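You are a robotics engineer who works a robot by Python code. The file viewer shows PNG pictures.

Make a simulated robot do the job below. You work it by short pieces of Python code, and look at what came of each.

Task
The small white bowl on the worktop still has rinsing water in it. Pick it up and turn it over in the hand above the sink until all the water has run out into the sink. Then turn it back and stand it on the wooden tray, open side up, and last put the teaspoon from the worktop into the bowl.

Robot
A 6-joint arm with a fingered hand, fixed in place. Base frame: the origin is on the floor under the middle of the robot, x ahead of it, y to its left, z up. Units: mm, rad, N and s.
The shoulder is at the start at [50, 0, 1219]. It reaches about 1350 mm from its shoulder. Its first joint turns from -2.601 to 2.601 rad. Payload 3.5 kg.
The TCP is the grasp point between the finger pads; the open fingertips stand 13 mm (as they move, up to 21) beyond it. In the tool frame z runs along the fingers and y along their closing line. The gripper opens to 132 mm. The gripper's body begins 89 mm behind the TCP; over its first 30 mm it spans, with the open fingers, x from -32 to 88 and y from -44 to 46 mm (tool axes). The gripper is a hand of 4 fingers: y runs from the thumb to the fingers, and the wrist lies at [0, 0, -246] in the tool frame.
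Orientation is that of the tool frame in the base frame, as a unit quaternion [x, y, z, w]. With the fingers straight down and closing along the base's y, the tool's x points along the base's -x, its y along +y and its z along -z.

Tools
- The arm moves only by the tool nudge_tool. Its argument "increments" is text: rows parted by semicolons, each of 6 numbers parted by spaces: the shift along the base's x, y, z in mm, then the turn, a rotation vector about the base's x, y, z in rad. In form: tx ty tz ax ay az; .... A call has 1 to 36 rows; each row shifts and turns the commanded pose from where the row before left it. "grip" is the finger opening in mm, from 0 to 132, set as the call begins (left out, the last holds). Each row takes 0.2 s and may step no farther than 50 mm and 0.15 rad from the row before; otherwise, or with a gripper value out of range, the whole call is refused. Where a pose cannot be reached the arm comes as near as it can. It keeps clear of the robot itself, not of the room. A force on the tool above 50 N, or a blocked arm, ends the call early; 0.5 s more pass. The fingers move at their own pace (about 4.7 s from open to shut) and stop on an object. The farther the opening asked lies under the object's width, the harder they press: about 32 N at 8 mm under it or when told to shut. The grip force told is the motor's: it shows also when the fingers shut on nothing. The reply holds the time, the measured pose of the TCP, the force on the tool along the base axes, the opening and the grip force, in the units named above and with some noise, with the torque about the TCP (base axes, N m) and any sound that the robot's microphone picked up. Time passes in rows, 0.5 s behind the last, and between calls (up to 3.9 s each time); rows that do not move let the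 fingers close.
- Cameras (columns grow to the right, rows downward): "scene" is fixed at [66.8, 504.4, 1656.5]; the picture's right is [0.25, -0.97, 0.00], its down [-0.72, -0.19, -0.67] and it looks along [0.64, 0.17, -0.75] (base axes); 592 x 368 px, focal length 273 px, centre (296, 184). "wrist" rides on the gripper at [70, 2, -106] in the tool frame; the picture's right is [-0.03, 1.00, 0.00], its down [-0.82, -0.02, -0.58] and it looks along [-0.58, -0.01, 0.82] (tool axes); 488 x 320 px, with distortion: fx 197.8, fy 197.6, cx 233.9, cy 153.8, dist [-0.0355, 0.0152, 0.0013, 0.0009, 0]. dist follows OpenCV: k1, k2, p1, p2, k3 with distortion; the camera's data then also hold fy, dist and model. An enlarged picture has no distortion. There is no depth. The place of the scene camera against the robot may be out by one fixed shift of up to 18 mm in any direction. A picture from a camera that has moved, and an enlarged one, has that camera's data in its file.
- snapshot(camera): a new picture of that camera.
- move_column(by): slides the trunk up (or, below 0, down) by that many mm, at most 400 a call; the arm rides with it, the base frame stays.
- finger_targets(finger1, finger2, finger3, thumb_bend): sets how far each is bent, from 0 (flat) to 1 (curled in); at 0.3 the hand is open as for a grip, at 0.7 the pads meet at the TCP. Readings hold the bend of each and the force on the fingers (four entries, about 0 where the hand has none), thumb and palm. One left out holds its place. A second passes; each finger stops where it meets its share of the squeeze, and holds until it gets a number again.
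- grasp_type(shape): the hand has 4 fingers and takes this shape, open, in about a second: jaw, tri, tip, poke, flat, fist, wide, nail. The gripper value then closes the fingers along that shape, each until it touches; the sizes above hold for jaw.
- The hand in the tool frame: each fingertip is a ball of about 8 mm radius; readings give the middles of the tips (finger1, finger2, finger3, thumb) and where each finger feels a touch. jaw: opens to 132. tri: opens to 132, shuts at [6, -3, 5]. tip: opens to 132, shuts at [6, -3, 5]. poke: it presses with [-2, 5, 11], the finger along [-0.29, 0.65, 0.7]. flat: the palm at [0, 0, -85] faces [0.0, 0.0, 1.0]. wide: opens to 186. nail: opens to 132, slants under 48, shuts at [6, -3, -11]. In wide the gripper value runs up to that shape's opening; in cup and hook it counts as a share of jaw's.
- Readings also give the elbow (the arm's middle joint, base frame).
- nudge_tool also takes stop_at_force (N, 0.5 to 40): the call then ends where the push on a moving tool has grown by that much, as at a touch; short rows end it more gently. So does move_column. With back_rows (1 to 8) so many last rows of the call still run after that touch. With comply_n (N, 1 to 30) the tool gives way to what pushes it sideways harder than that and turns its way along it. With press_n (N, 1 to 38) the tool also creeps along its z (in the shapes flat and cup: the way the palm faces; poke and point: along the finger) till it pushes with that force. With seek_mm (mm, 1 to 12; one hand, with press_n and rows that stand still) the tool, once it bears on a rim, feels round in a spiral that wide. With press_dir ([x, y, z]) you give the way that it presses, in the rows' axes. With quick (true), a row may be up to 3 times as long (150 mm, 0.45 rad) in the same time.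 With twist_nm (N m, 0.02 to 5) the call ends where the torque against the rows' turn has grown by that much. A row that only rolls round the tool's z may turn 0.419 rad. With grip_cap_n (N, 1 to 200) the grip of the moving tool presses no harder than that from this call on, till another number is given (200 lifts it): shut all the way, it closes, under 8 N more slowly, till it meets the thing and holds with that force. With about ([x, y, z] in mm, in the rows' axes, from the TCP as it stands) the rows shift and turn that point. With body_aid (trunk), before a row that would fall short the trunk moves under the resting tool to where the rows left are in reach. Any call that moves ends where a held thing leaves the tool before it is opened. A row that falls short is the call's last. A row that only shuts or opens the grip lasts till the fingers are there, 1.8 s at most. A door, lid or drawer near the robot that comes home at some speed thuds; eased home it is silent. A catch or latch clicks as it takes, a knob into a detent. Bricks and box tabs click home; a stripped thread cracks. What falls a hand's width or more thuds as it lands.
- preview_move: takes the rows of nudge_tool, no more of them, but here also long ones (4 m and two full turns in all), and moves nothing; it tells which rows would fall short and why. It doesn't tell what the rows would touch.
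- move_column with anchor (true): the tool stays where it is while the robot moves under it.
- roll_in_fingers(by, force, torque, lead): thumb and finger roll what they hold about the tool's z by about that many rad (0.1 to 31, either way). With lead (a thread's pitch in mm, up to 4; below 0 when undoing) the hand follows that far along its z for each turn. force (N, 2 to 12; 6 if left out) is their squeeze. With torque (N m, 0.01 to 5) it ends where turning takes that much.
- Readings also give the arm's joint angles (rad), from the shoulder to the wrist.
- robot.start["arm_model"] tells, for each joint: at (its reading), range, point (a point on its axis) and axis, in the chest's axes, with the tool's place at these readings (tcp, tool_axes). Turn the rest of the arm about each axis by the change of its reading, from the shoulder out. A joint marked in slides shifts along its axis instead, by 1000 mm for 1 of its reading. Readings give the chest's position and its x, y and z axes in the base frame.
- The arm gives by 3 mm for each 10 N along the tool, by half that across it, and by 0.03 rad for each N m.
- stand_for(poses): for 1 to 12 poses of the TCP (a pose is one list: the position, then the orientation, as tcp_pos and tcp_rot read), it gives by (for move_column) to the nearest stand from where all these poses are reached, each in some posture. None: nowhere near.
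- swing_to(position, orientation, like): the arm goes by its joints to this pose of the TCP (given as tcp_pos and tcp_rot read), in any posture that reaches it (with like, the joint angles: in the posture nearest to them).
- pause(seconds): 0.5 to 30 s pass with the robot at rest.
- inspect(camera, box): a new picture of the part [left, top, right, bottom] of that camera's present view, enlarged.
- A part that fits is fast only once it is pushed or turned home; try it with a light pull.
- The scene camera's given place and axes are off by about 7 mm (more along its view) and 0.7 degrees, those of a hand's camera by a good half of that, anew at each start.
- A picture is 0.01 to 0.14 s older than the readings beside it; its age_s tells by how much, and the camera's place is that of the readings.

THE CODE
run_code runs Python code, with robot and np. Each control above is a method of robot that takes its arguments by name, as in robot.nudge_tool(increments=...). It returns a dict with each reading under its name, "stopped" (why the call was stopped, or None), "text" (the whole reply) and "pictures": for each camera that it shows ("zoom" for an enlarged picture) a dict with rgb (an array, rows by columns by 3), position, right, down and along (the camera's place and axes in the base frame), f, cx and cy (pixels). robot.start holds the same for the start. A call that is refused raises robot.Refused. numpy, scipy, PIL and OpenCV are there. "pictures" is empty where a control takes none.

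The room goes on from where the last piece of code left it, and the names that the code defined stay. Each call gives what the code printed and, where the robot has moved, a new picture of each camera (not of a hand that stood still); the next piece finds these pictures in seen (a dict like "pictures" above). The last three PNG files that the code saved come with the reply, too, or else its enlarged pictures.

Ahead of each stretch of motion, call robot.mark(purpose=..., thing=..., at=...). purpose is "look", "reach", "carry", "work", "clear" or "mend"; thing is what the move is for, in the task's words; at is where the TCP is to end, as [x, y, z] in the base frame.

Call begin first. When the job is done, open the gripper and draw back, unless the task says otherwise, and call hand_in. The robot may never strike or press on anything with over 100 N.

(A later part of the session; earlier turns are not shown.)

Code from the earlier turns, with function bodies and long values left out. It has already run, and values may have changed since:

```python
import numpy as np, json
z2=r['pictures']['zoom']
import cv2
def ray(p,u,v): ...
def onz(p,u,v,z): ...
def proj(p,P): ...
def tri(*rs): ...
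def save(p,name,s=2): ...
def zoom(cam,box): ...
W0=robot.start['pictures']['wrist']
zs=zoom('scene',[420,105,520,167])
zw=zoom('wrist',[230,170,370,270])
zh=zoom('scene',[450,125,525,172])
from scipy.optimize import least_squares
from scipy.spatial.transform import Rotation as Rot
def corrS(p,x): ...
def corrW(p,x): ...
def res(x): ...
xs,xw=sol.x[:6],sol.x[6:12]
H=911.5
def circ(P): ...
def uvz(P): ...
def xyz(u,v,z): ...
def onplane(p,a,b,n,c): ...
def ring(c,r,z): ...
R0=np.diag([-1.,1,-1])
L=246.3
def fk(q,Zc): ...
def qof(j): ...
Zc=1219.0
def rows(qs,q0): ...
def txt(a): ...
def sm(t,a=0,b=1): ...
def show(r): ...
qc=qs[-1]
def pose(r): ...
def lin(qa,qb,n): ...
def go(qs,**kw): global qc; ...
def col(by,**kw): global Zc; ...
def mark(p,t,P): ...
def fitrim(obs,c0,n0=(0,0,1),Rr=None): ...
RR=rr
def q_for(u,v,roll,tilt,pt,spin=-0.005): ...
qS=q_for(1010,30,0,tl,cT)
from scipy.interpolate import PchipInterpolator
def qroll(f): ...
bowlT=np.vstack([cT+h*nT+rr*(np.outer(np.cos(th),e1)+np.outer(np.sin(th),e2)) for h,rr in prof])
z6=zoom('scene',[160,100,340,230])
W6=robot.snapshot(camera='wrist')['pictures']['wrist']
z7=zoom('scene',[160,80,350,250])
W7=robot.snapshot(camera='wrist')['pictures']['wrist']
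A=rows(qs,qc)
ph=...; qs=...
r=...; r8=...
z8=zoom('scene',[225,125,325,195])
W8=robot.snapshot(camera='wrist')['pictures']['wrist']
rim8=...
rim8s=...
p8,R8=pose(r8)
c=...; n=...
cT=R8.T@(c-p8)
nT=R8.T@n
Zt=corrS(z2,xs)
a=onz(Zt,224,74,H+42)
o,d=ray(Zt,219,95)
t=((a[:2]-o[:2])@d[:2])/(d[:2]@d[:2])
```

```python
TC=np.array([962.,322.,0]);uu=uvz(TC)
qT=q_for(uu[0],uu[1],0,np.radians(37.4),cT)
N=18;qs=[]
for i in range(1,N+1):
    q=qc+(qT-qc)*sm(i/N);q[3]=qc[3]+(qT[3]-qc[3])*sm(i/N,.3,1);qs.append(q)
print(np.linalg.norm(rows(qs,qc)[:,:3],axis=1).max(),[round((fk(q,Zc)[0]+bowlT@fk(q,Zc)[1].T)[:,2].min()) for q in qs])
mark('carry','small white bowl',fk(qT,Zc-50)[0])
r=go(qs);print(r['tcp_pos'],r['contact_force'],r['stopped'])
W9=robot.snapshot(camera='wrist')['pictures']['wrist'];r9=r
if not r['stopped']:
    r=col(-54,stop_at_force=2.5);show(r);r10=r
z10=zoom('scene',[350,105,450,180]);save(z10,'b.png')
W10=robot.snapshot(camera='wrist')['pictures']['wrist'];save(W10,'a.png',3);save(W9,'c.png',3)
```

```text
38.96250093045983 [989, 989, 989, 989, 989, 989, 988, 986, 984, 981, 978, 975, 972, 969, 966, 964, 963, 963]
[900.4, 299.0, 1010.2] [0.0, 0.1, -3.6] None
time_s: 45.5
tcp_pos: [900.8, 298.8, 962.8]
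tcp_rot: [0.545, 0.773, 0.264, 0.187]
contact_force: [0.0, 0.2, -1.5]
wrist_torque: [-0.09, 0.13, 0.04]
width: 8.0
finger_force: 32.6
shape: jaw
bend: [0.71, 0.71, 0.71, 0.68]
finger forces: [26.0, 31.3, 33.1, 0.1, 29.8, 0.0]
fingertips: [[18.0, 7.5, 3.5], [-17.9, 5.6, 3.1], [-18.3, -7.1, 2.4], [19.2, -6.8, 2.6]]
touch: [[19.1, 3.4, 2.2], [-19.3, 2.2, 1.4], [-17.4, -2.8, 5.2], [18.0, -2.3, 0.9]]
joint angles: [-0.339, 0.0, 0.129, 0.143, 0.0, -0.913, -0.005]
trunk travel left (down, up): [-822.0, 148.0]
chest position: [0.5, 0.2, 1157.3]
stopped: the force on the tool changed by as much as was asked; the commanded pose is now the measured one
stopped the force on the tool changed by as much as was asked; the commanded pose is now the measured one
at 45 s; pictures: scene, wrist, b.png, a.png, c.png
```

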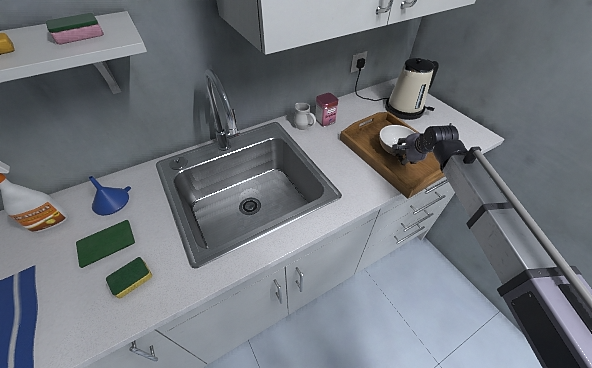

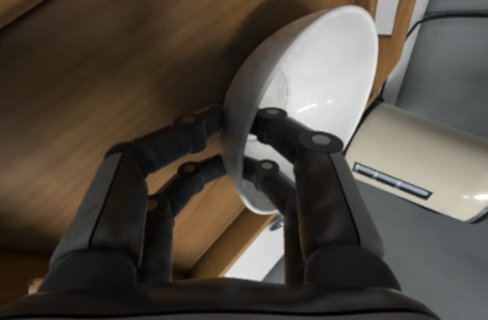

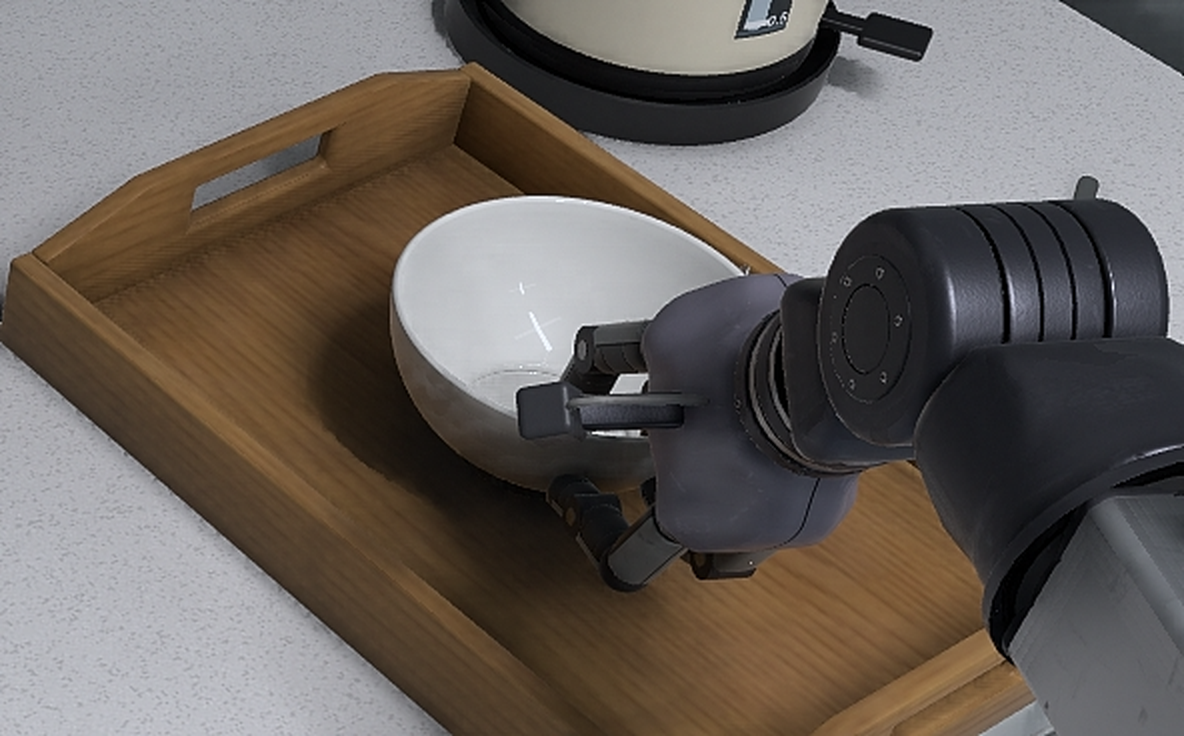

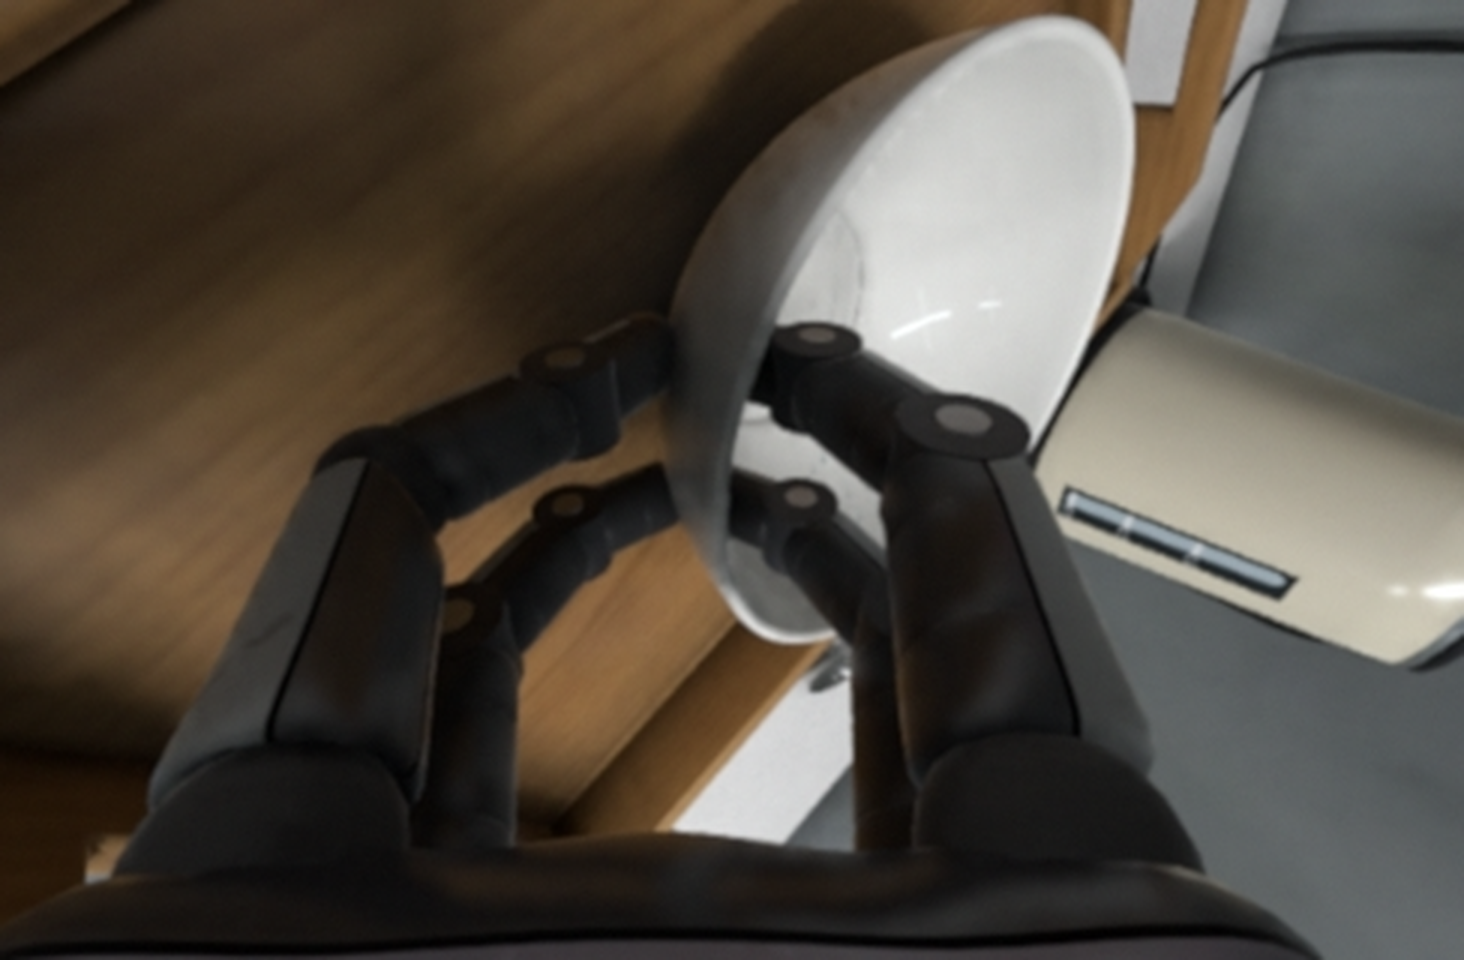

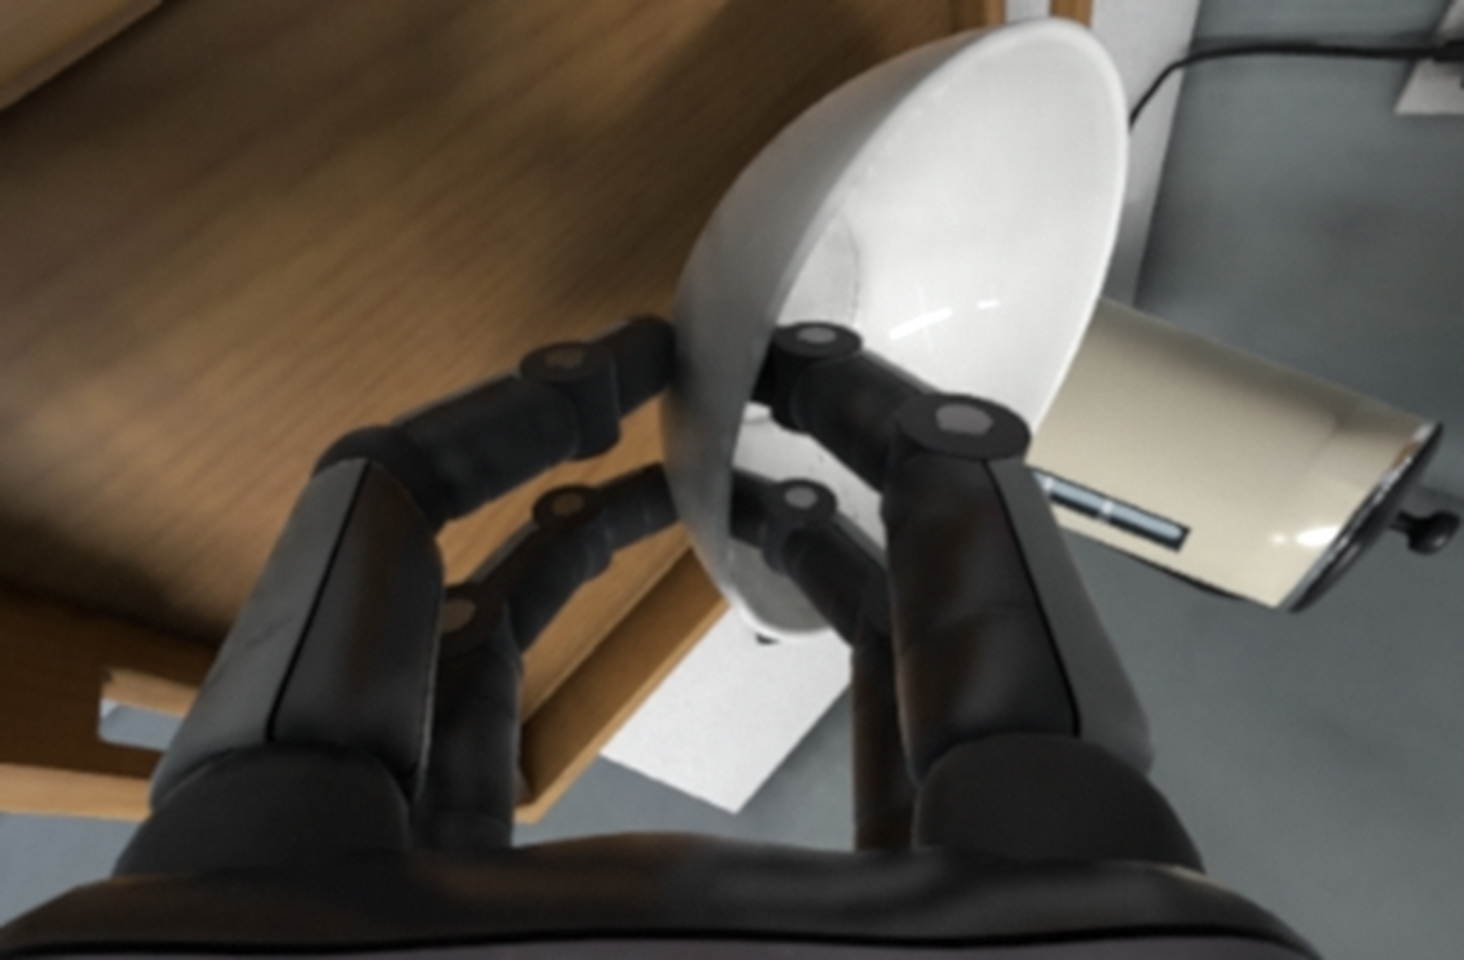

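```python
qc=qof(r10['joint angles']);p10,R10=pose(r10)
def sync(r,q0):
    p,R=pose(r)
    def f(x):
        a,B=fk(x[:5],x[5]);return np.r_[a-p,250*Rot.from_matrix(B@R.T).as_rotvec()]
    x=least_squares(f,np.r_[q0,r['chest position'][2]],x_scale=[.001,1,.004,.004,.004,1]).x
    return x[:5],x[5]
qa,za=sync(r10,qc);print(qa.tolist(),za,qc.tolist(),qT.tolist())
qc=(qa+qc+qT)/3;Zc=1157.3
mark('clear','small white bowl',fk(qc,Zc+72)[0])
r=robot.nudge_tool(increments='0 0 0 0 0 0',grip=46);print(r['width'],r['finger forces'],r['contact_force'],r['tcp_pos'],r['stopped'])
if r['width']>38 and max(r['finger forces'])<1:
    r=col(72);show(r);r11=r
z11=zoom('scene',[350,105,450,180]);save(z11,'b.png')
W11=robot.snapshot(camera='wrist')['pictures']['wrist'];save(W11,'a.png',3)
```

```text
[0.3372095187729675, 750.8971774767678, 0.002468251361529242, 0.6591570240974481, -0.006223009062522555] 1157.5017227454643 [0.339, 752.0, 0.0, 0.6577963267948965, -0.005] [0.33864816193262687, 752.9329275073384, 0.0, 0.6527531402458793, -0.005]
45.8 [0.1, 0.0, 0.1, 0.1, 0.0, 0.1] [-0.9, 0.1, 0.8] [900.8, 298.8, 962.7] None
time_s: 48.7
tcp_pos: [900.2, 298.8, 1034.3]
tcp_rot: [0.545, 0.774, 0.263, 0.187]
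contact_force: [0.1, 0.1, -1.1]
wrist_torque: [0.0, -0.02, 0.03]
width: 45.7
finger_force: 0.1
shape: jaw
bend: [0.56, 0.57, 0.56, 0.56]
finger forces: [0.0, 0.1, 0.0, 0.0, 0.0, 0.0]
fingertips: [[18.1, 31.4, 5.1], [-17.5, 30.1, 4.5], [-18.4, -31.2, 4.7], [18.5, -31.0, 4.9]]
joint angles: [-0.339, 0.0, 0.129, 0.143, 0.0, -0.915, -0.005]
trunk travel left (down, up): [-894.0, 76.0]
chest position: [-0.6, -0.7, 1229.1]
stopped None
at 49 s; pictures: scene, wrist, b.png, a.png
```

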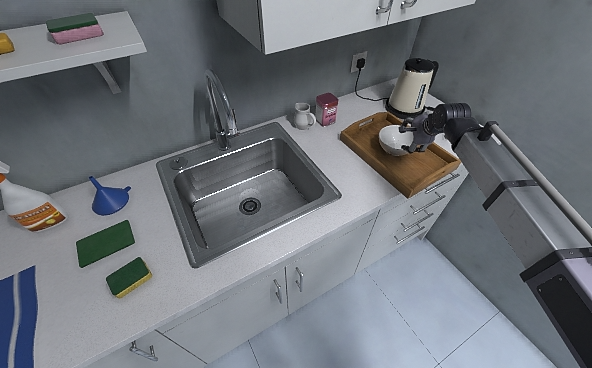

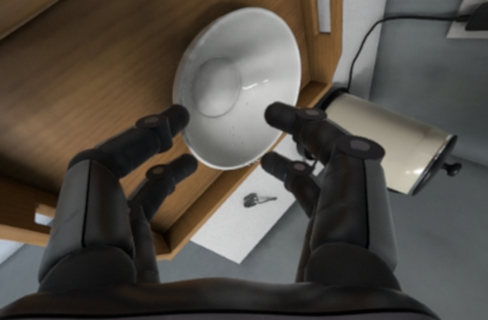

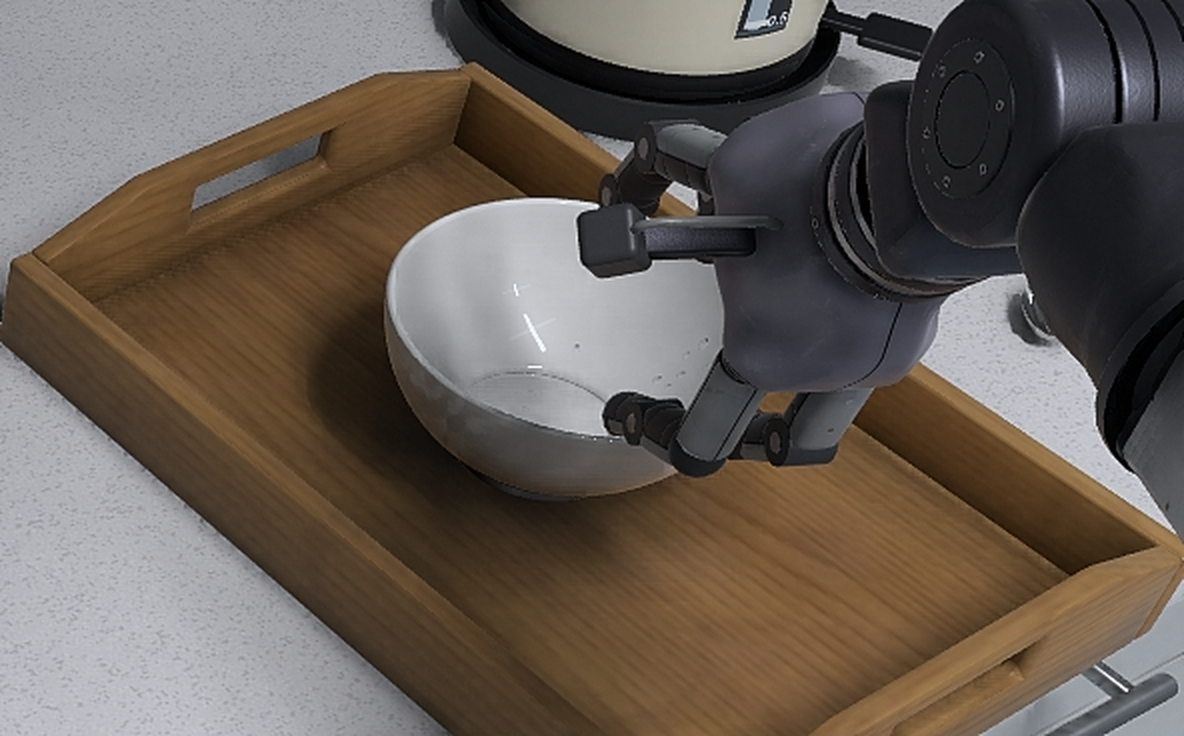

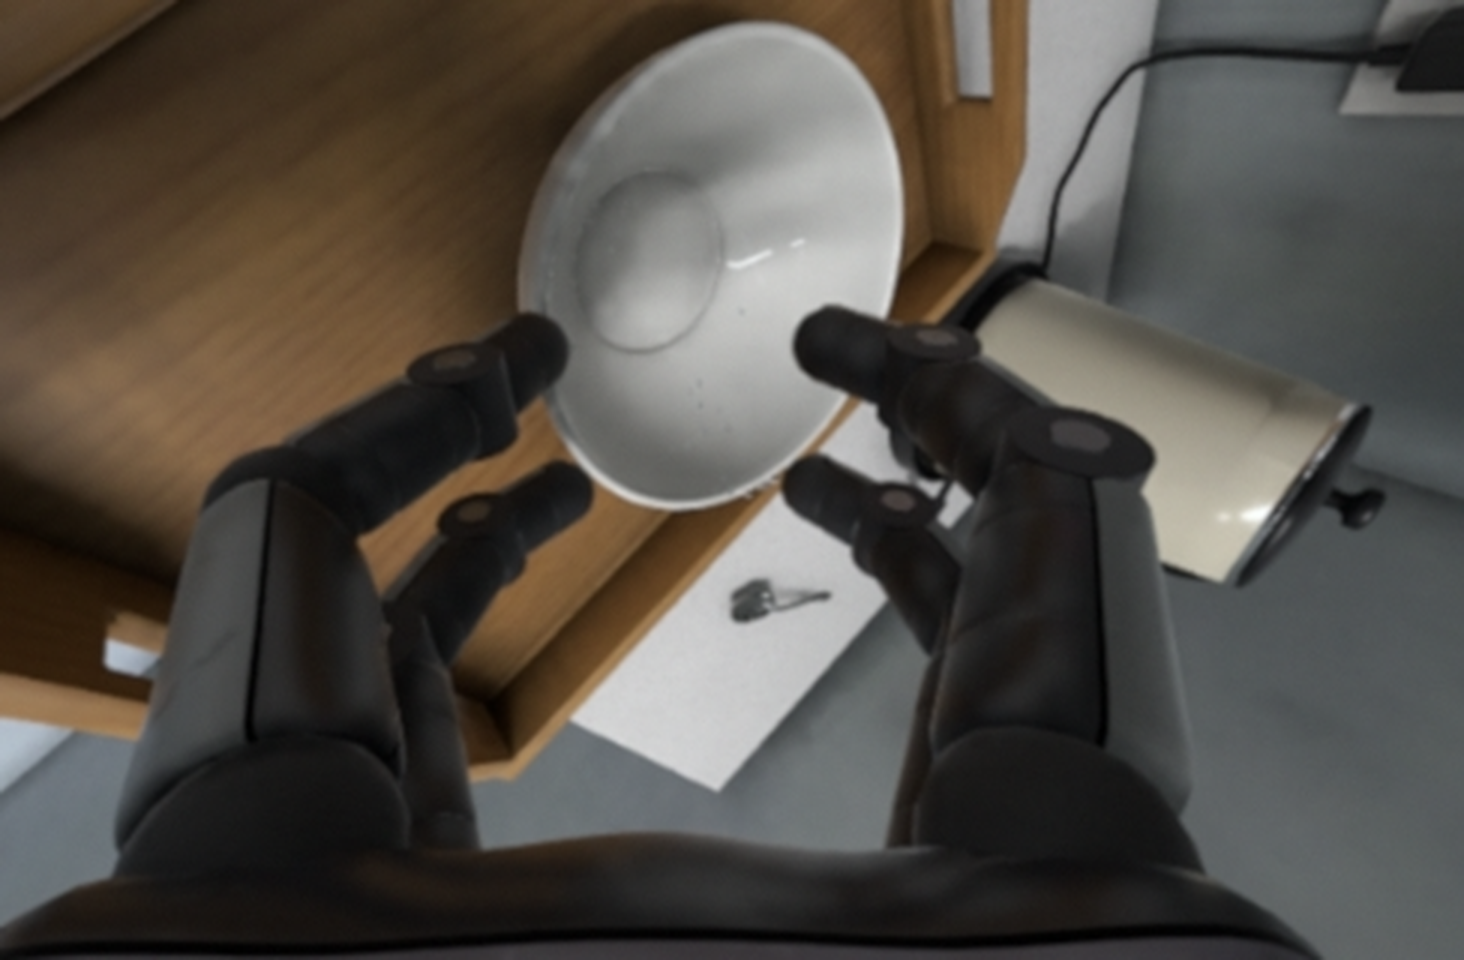

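```python
rim11=np.array([[760,21],[820,38],[865,85],[895,160],[904,230],[893,305],[835,412],[780,470],[730,500],[680,510],[620,492],[570,440],[680,48]])/3
rim11s=np.array([[384,300],[398,252],[440,215],[490,201],[530,197],[400,350],[450,397],[520,428],[590,443]])/2
(cB,n,rr),e=fitrim([(corrW(W11,xw),rim11,1),(corrS(z11,xs),rim11s,.5)],np.array([962,322,987.]),Rr=RR);print('bowl',cB,n*57.3,e)
zw11=zoom('wrist',[220,165,320,230]);save(zw11,'a.png',3)
print('cc',tri(ray(corrW(W11,xw),718/3,792/3),ray(corrW(W0,xw),431/3,709/3),ray(corrW(W9,xw),737/3,812/3),ray(corrS(zh,xs),858/2,221/2)))
Zs=corrS(zs,xs);Zw=corrW(zw,xw)
print('spoon tip',tri(ray(Zs,314/2,406/2),ray(Zw,622/2,218/2)))
for h in (20,30,40):print('switch',h,onz(Zs,170/2,40/2,H+h))
kb=np.array([[436,20],[480,85],[600,137],[690,145],[780,127],[835,75]])/2
print('kettle',circ(np.array([onz(corrS(z11,xs),*q,H) for q in kb[2:]])))
```

```text
bowl [960.5 321.3 986.6] [-0.3  1.3 57.3] 0.5571272745660714
cc (array([1167.6, -136.8,  911.1]), [1.5039963032149828, 1.5499752180625326, 2.77346563687492, 2.130665307931857])
spoon tip (array([1083.6,  109.6,  923.5]), [0.36180713169358136, 0.3618071316937194])
switch 20 [1295.7  146.4  931.5]
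switch 30 [1278.6  151.2  941.5]
switch 40 [1261.6  156.   951.5]
kettle (array([1300.3,  282.8]), np.float64(101.53055958977029), np.float64(0.05959595349515152))
at 49 s; pictures: a.png
```

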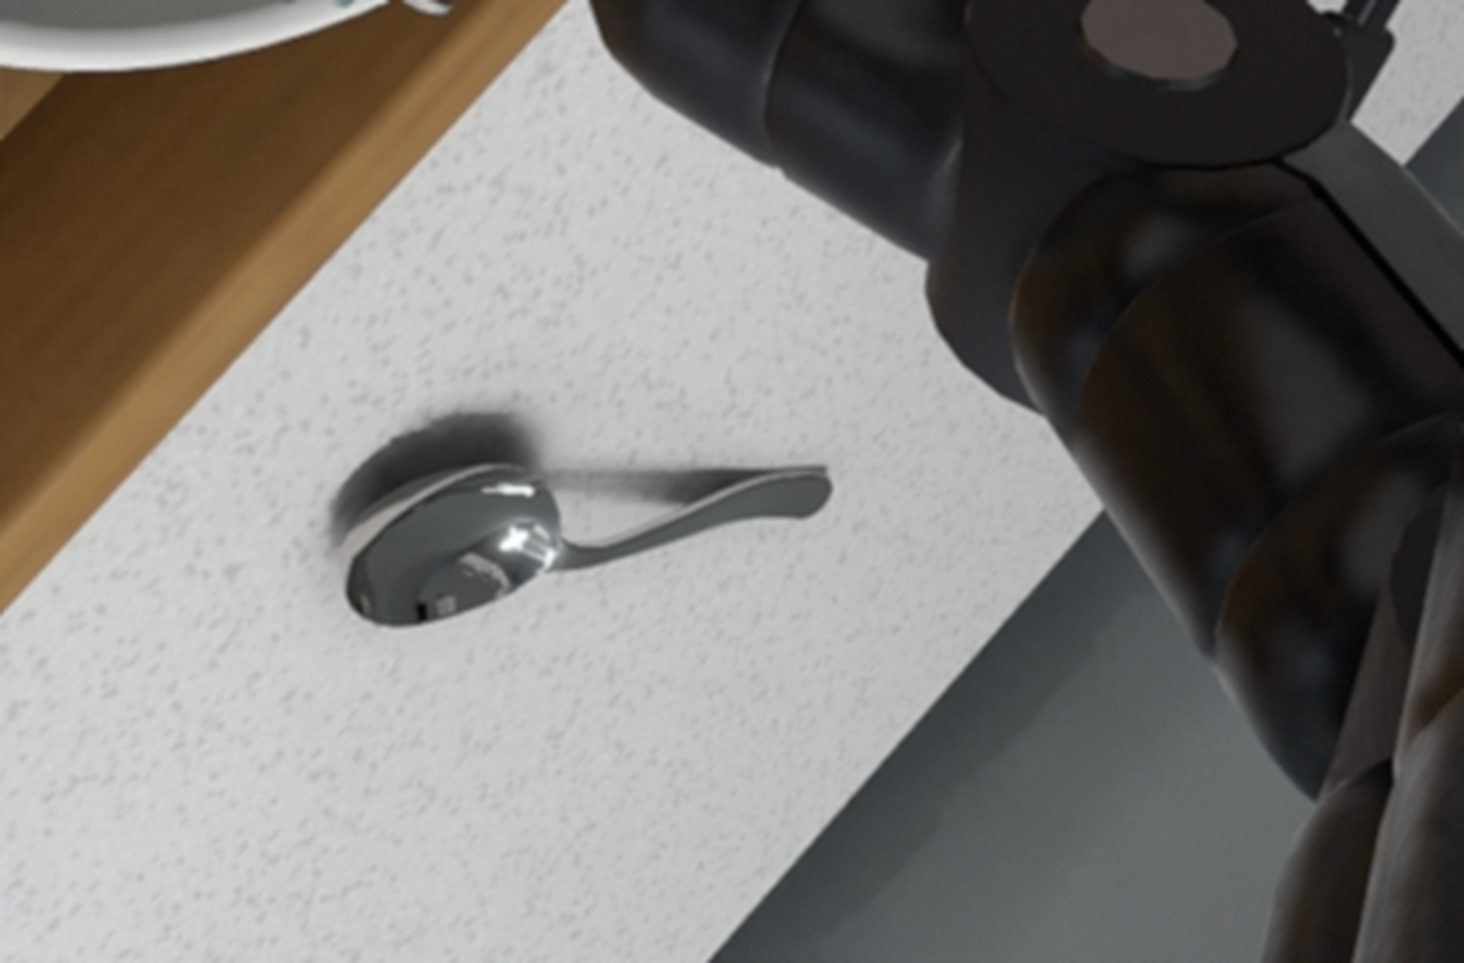

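```python
Z11=corrW(zw11,xw)
he,e1_=tri(ray(Zs,363/2,214/2),ray(Zw,352/2,541/2),ray(Z11,828/3,500/3));print(he,e1_)
nk,e2_=tri(ray(Zs,334/2,326/2),ray(Zw,511/2,368/2),ray(Z11,558/3,557/3));print(nk,e2_)
st,e3_=tri(ray(Zs,314/2,406/2),ray(Zw,622/2,218/2),ray(Z11,348/3,596/3));print(st,e3_)
d=(he-st)[:2];Ls=np.linalg.norm(d);d/=Ls;print(Ls,np.degrees(np.arctan2(d[1],d[0])))
ns=np.array([-d[1],d[0],0])
for q in [(575,558),(600,556),(630,547),(660,534),(700,517),(740,502),(780,495),(815,497)]:
    P=onplane(Z11,q[0]/3,q[1]/3,ns,ns@nk);print(P,round((P-nk)[:2]@d,1))
```

```text
[1223.1   75.2  913.1] [0.6078804426288785, 0.45184454136247215, 0.5826231261674334]
[1132.9   97.8  923.1] [0.25008617891630597, 0.4030077987739517, 0.2466603901629269]
[1082.2  109.1  925.2] [1.4198522361731936, 0.38864919125717706, 1.34071689589596]
144.8476763379838 -13.540449644586925
[1136.5   96.9  923.9] 3.7
[1142.9   95.4  923.9] 10.2
[1152.6   93.   922.4] 20.2
[1163.9   90.3  919.8] 31.8
[1179.7   86.5  916.2] 48.1
[1195.7   82.6  913. ] 64.6
[1209.9   79.2  911.8] 79.1
[1219.6   76.9  912.8] 89.2
at 49 s; pictures: none, as the robot has not moved
```

```python
def ik(P,R,q0):
    def f(x):
        a,B=fk(x[:5],x[5]);return np.r_[a-P,250*Rot.from_matrix(B@R.T).as_rotvec()]
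    x=least_squares(f,np.r_[q0,1200],x_scale=[.001,1,.004,.004,.004,1]).x
    return x[:5],x[5]
yaw=np.radians(-13.9)
Rg=(Rot.from_euler('z',yaw)*Rot.from_euler('y',-np.radians(5))).as_matrix()@R0
pinT=np.array([18.3,0,4.5]);G=np.array([1146.5,94.4,922.2])
qG,ZG=ik(G-Rg@pinT,Rg,[.08,1090,0,.1,-1.25]);print(qG.tolist(),ZG,Zc)
N=18;qs=[]
rt0=qc[1]+L*np.sin(qc[3]);rt1=qG[1]+L*np.sin(qG[3])
for i in range(1,N+1):
    t=i/N;q=qc+(qG-qc)*sm(t);q[0]=qc[0]+(qG[0]-qc[0])*sm(t,0,.9);q[3]=qc[3]+(qG[3]-qc[3])*sm(t,.3,1);q[1]=rt0+(rt1-rt0)*sm(t)-L*np.sin(q[3]);qs.append(q)
A=rows(qs,qc);print(np.linalg.norm(A[:,:3],axis=1).max(),np.linalg.norm(A[:,3:],axis=1).max())
rimB=ring(cB,72.3,cB[2])
for q in qs:
    p,R=fk(q,Zc);T=p+np.array([[a,b*w,z] for a in(-18,18) for b in(-1,1) for w,z in[(31,5),(42,-15),(52,-45)]])@R.T
    print(p,round(T[:,2].min()-8),round(np.linalg.norm(T[:,None]-rimB,axis=2).min()-12))
print(robot.preview_move(increments=txt(A))['text'])
```

```text
[0.08694724229751744, 1097.1223655135282, -0.02830511656229787, 0.08255953667841746, -1.240079147760487] 1173.6405803736925 1229.3
30.454547468971786 0.10579460917530983
[ 903.7  297.8 1034.2] 1003 15
[ 911.3  292.8 1034.2] 1003 13
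[ 922.9  284.8 1034.2] 1002 12
[ 938.1  274.  1034.2] 1002 12
[ 956.1  260.8 1034.2] 1001 12
[ 976.1  245.4 1033.6] 1000 10
[ 997.5  228.1 1030.5] 997 19
[1019.7  209.3 1025.1] 993 40
[1041.9  189.6 1018.4] 988 57
[1063.6  169.6 1011.2] 983 79
[1084.3  150.  1004.2] 978 100
[1103.5  131.7  997.9] 974 122
[1120.7  115.5  992.8] 972 140
[1135.5  102.5  989. ] 970 157
[1147.5   93.6  986.4] 969 170
[1156.4   89.9  984.9] 969 178
[1161.9   90.   984.2] 969 181
[1163.8   90.1  983.9] 969 182
every row is in reach
fingertips at the last pose, as now bent (base frame): [[1154.0, 124.0, 977.0], [1189.0, 114.0, 980.0], [1174.0, 55.0, 980.0], [1138.0, 64.0, 977.0]]
at 49 s; pictures: scene, wrist
```

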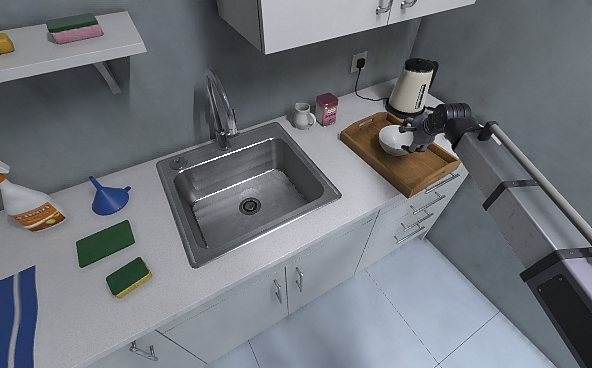

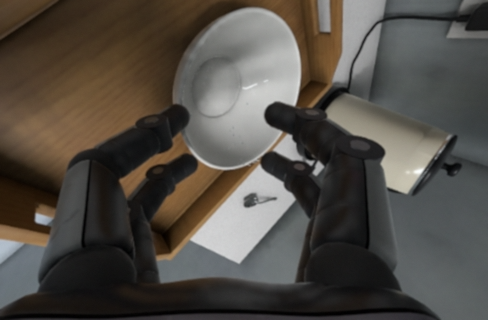

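```python
mark('reach','teaspoon',fk(qG,ZG)[0])
r=go(qs,grip=26);show(r);r12=r
W12=robot.snapshot(camera='wrist')['pictures']['wrist'];save(W12,'a.png',3)
zw12=zoom('wrist',[140,20,330,150])
im=cv2.resize(zw12['rgb'],None,fx=3,fy=3,interpolation=cv2.INTER_CUBIC)
for p in proj(corrW(zw12,xw),np.array([st,nk,G,he])): cv2.circle(im,(int(p[0]*3),int(p[1]*3)),4,(255,0,0),-1)
save(im,'b.png',1)
```

```text
time_s: 52.6
tcp_pos: [1162.1, 90.2, 985.0]
tcp_rot: [0.121, 0.992, -0.007, 0.045]
contact_force: [-0.7, 0.1, 0.0]
wrist_torque: [-0.01, 0.0, 0.02]
width: 25.0
finger_force: 0.1
shape: jaw
bend: [0.62, 0.62, 0.62, 0.62]
finger forces: [0.0, 0.1, 0.0, 0.0, 0.0, 0.0]
fingertips: [[17.6, 20.2, 4.9], [-18.5, 20.6, 5.5], [-17.5, -20.8, 5.0], [18.0, -21.1, 4.9]]
joint angles: [-0.087, 0.0, 0.302, 0.314, -0.031, -1.489, -1.241]
joints allow a turn about the tool's z of: [4.189, -1.745]
trunk travel left (down, up): [-894.0, 76.0]
chest position: [-0.7, -0.7, 1229.1]
stopped None
at 53 s; pictures: scene, wrist, a.png, b.png
```

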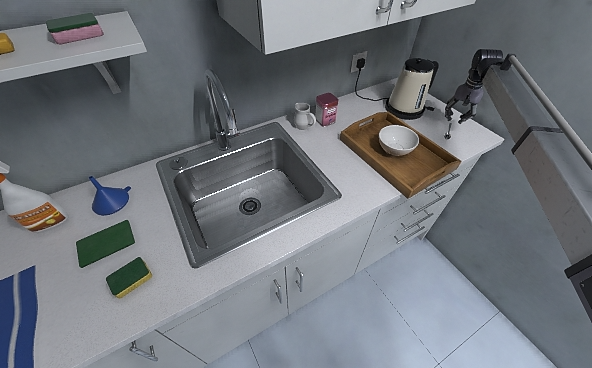

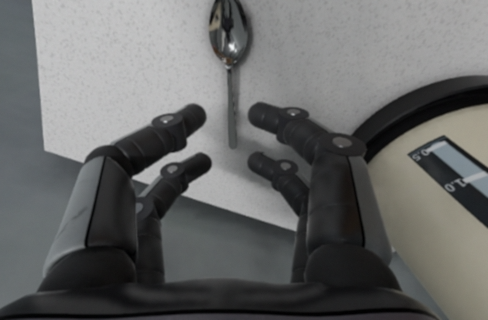

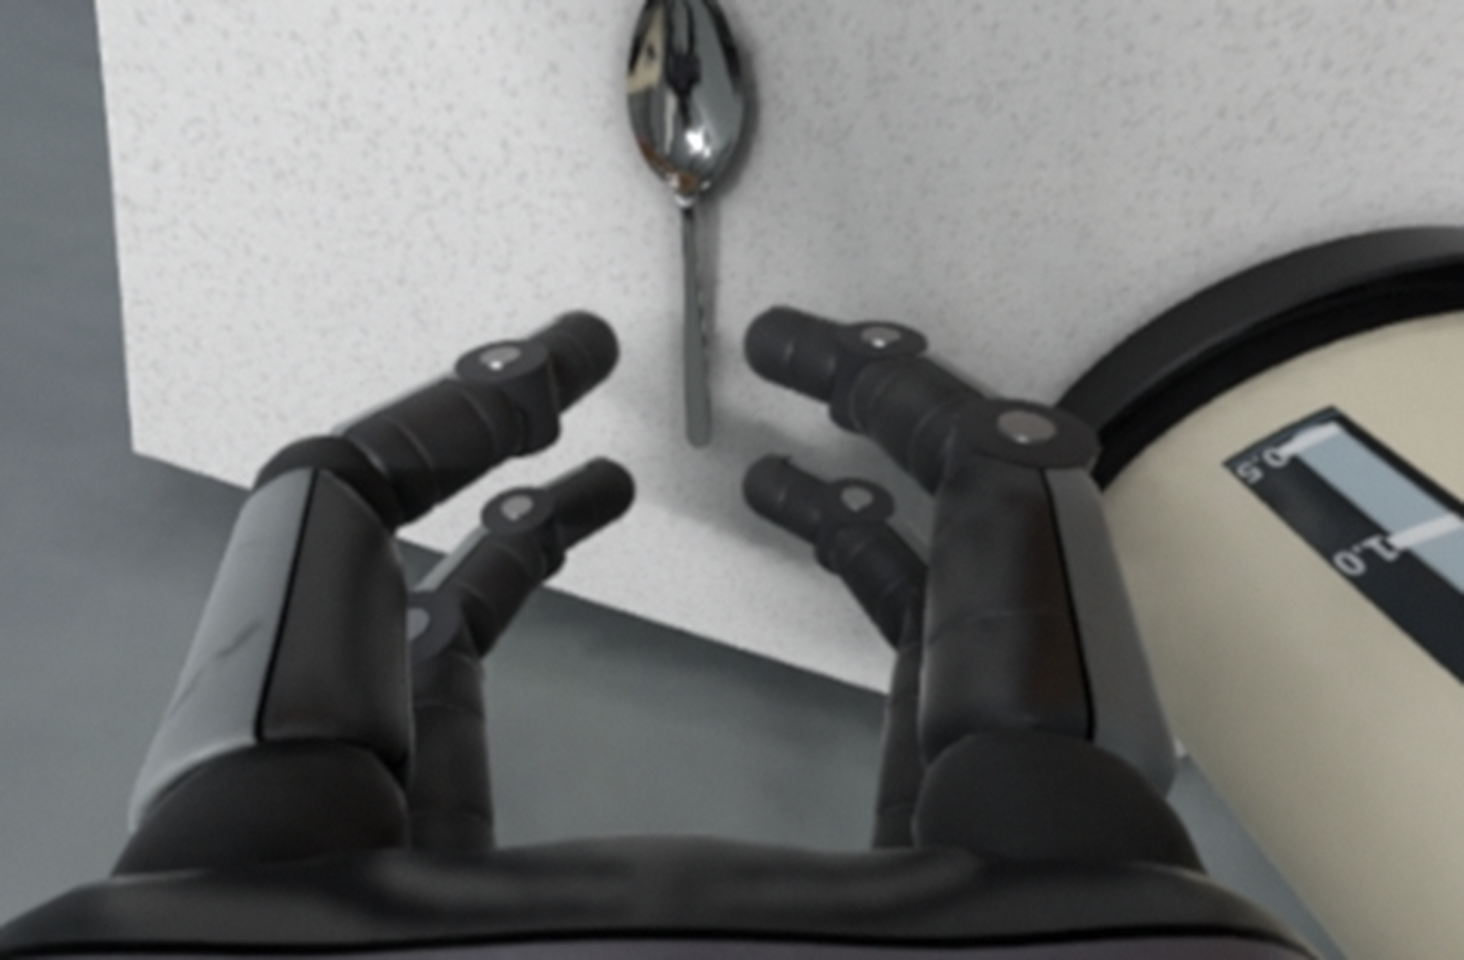

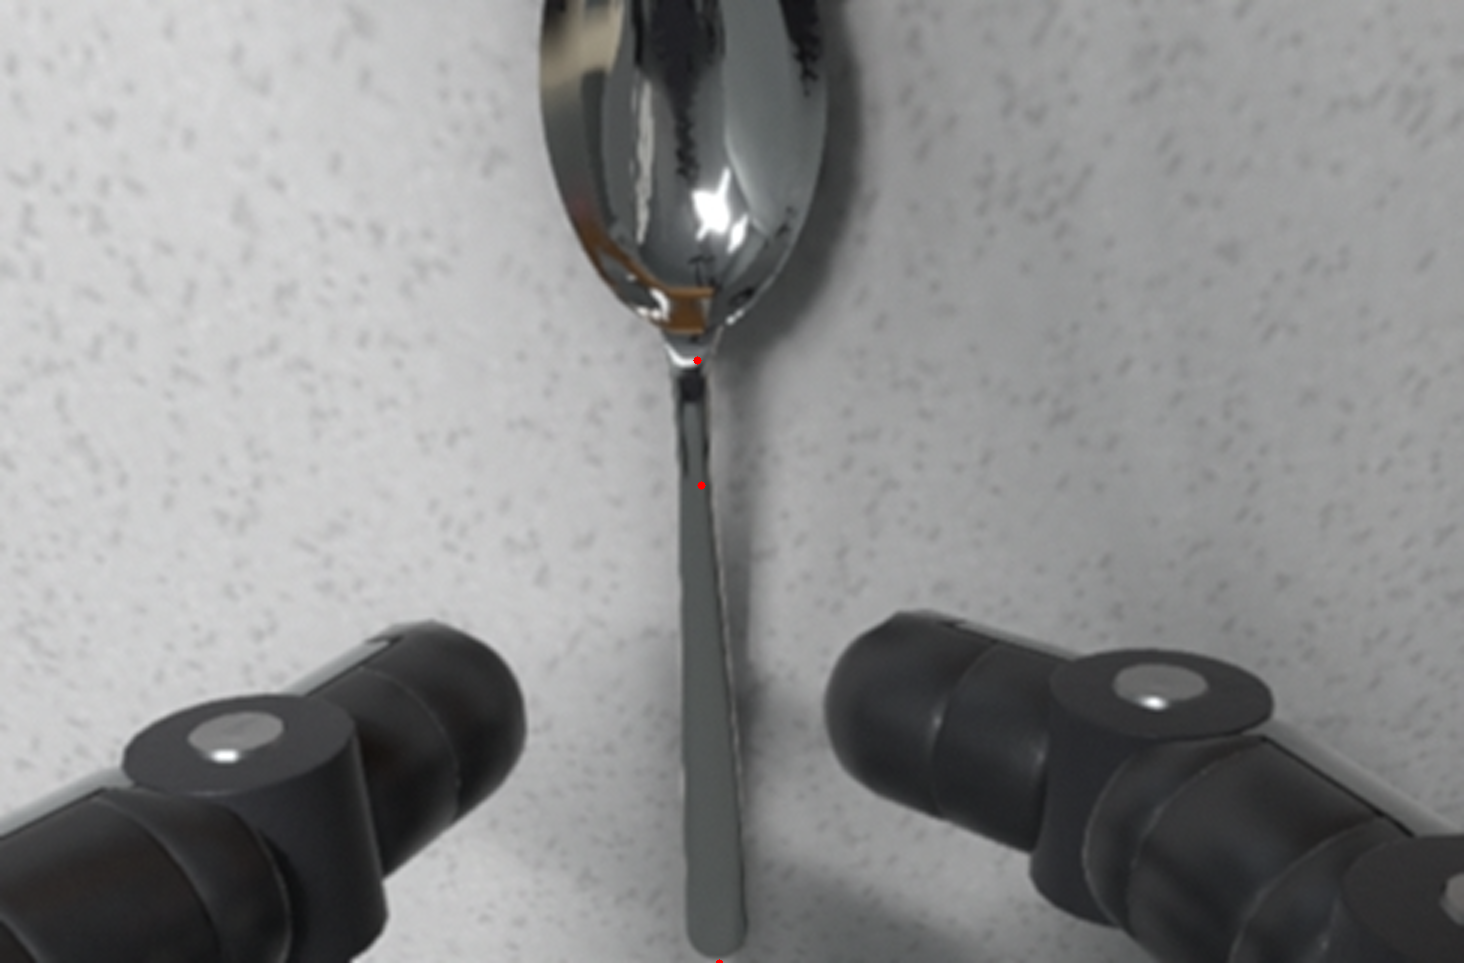

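```python
r=col(-57,stop_at_force=3);show(r);r13=r
p13,R13=pose(r13);print([p13+R13@t for t in r13['fingertips']])
zw13=zoom('wrist',[140,50,330,200]);save(zw13,'a.png',3)
z13=zoom('scene',[425,108,475,145]);save(z13,'b.png')
```

```text
time_s: 56.7
tcp_pos: [1163.5, 88.7, 926.7]
tcp_rot: [0.121, 0.992, -0.007, 0.045]
contact_force: [-0.1, -0.2, 0.1]
wrist_torque: [-0.01, 0.0, -0.01]
width: 25.0
finger_force: 0.1
shape: jaw
bend: [0.62, 0.62, 0.62, 0.62]
finger forces: [0.0, 0.0, 0.0, 0.0, 0.0, 0.0]
fingertips: [[17.6, 20.2, 4.9], [-18.5, 20.6, 5.5], [-17.5, -20.8, 5.0], [18.0, -21.1, 4.9]]
joint angles: [-0.087, 0.0, 0.302, 0.314, -0.031, -1.487, -1.239]
trunk travel left (down, up): [-837.0, 133.0]
chest position: [0.7, -0.7, 1172.2]
stopped None
[array([1151.8,  112.4,  920.2]), array([1186.8,  104.1,  922.8]), array([1175.9,   64.2,  923.4]), array([1141.5,   72.4,  920.2])]
at 57 s; pictures: scene, wrist, a.png, b.png
```

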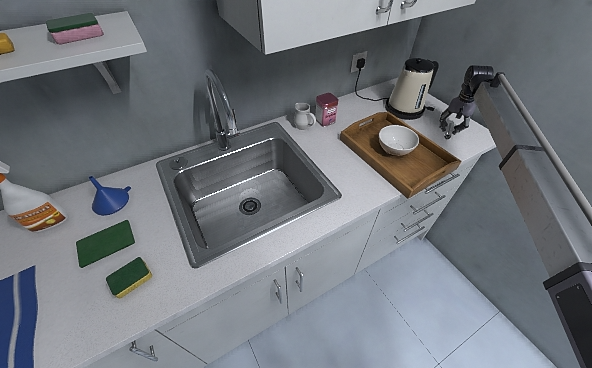

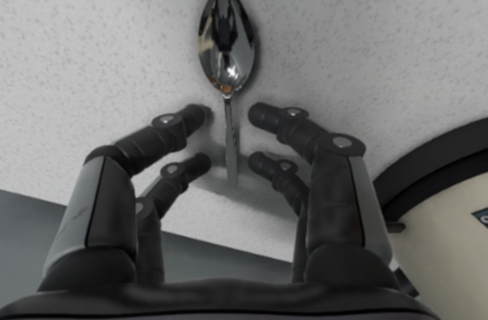

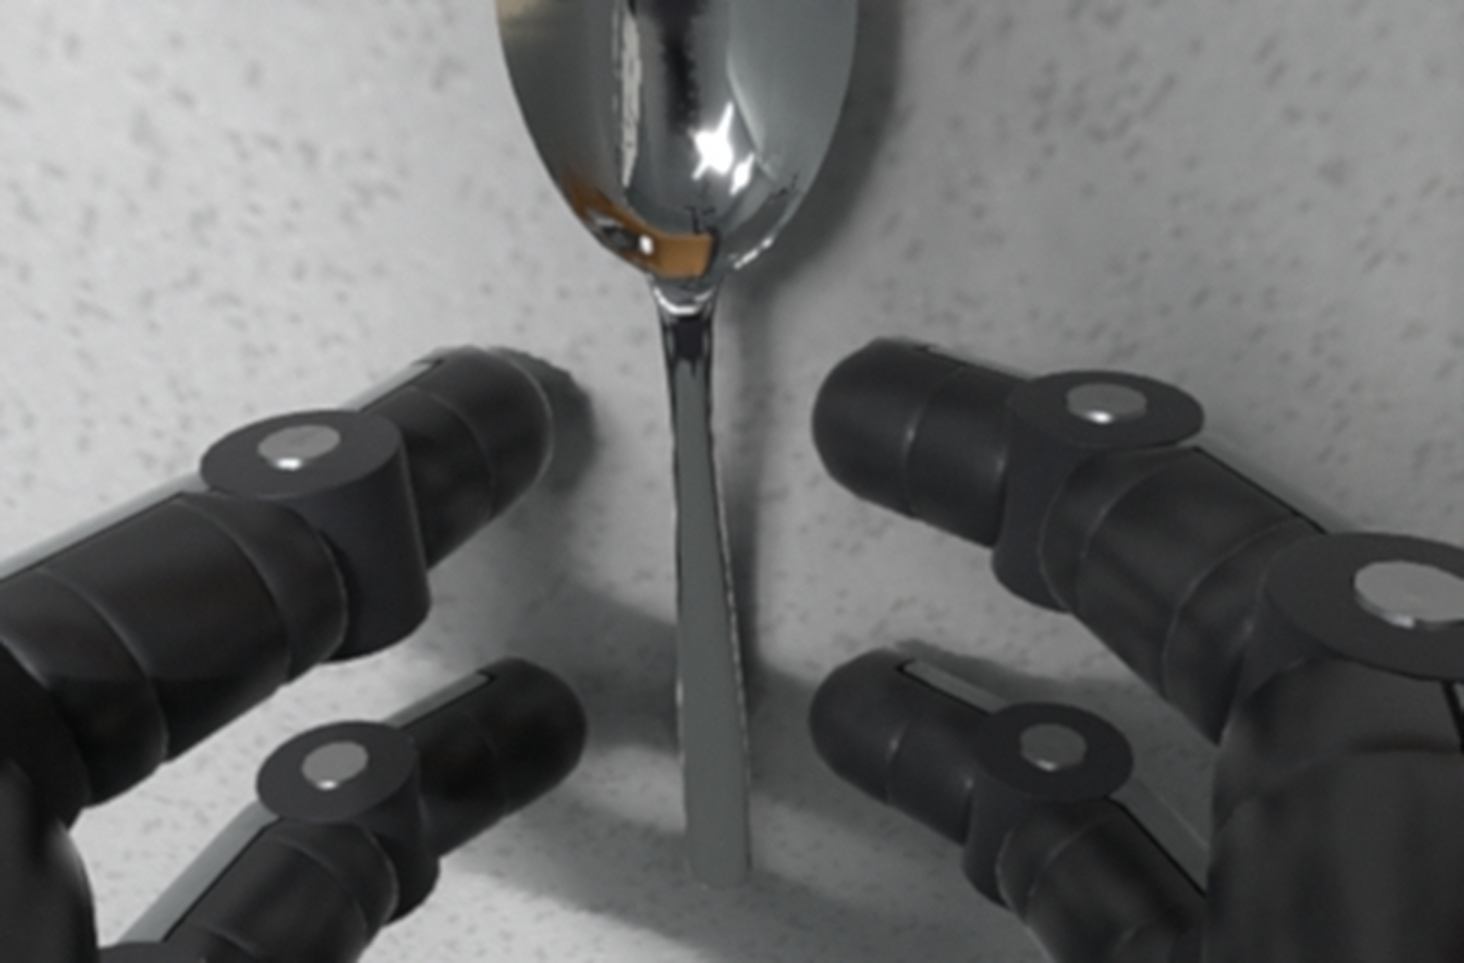

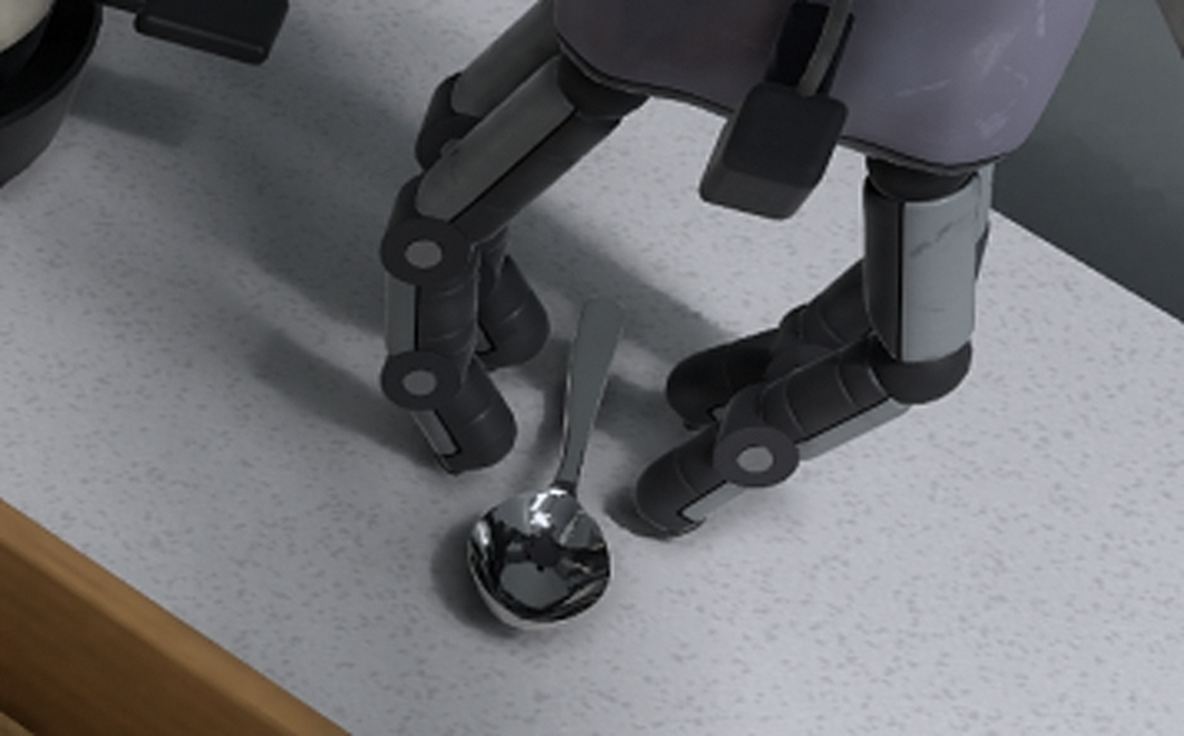

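```python
r=robot.nudge_tool(increments='; '.join(['0 0 0 0 0 0']*3),grip=0,grip_cap_n=8);show(r);r14=r
zw14=zoom('wrist',[140,50,330,200]);save(zw14,'a.png',3)
z14=zoom('scene',[425,108,475,145]);save(z14,'b.png')
```

```text
time_s: 58.7
tcp_pos: [1163.5, 88.7, 926.9]
tcp_rot: [0.12, 0.992, -0.008, 0.045]
contact_force: [0.4, 0.3, 0.2]
mean force: [0.31, 0.29, 0.74]
wrist_torque: [-0.02, -0.05, 0.01]
width: 0.3
finger_force: 8.1
shape: jaw
bend: [0.7, 0.71, 0.71, 0.7]
finger forces: [7.0, 0.1, 0.0, 0.0, 7.2, 0.0]
fingertips: [[18.3, 9.3, 5.1], [-17.7, 7.4, 3.9], [-18.3, -5.2, 4.1], [19.4, -7.2, 5.3]]
touch: [[17.6, 3.9, 4.1], -, -, [19.1, -1.9, 4.2]]
joint angles: [-0.087, 0.0, 0.302, 0.314, -0.031, -1.485, -1.239]
joints allow a turn about the tool's z of: [4.189, -1.745]
trunk travel left (down, up): [-837.0, 133.0]
chest position: [0.6, -0.7, 1172.3]
stopped None
at 59 s; pictures: scene, wrist, a.png, b.png
```

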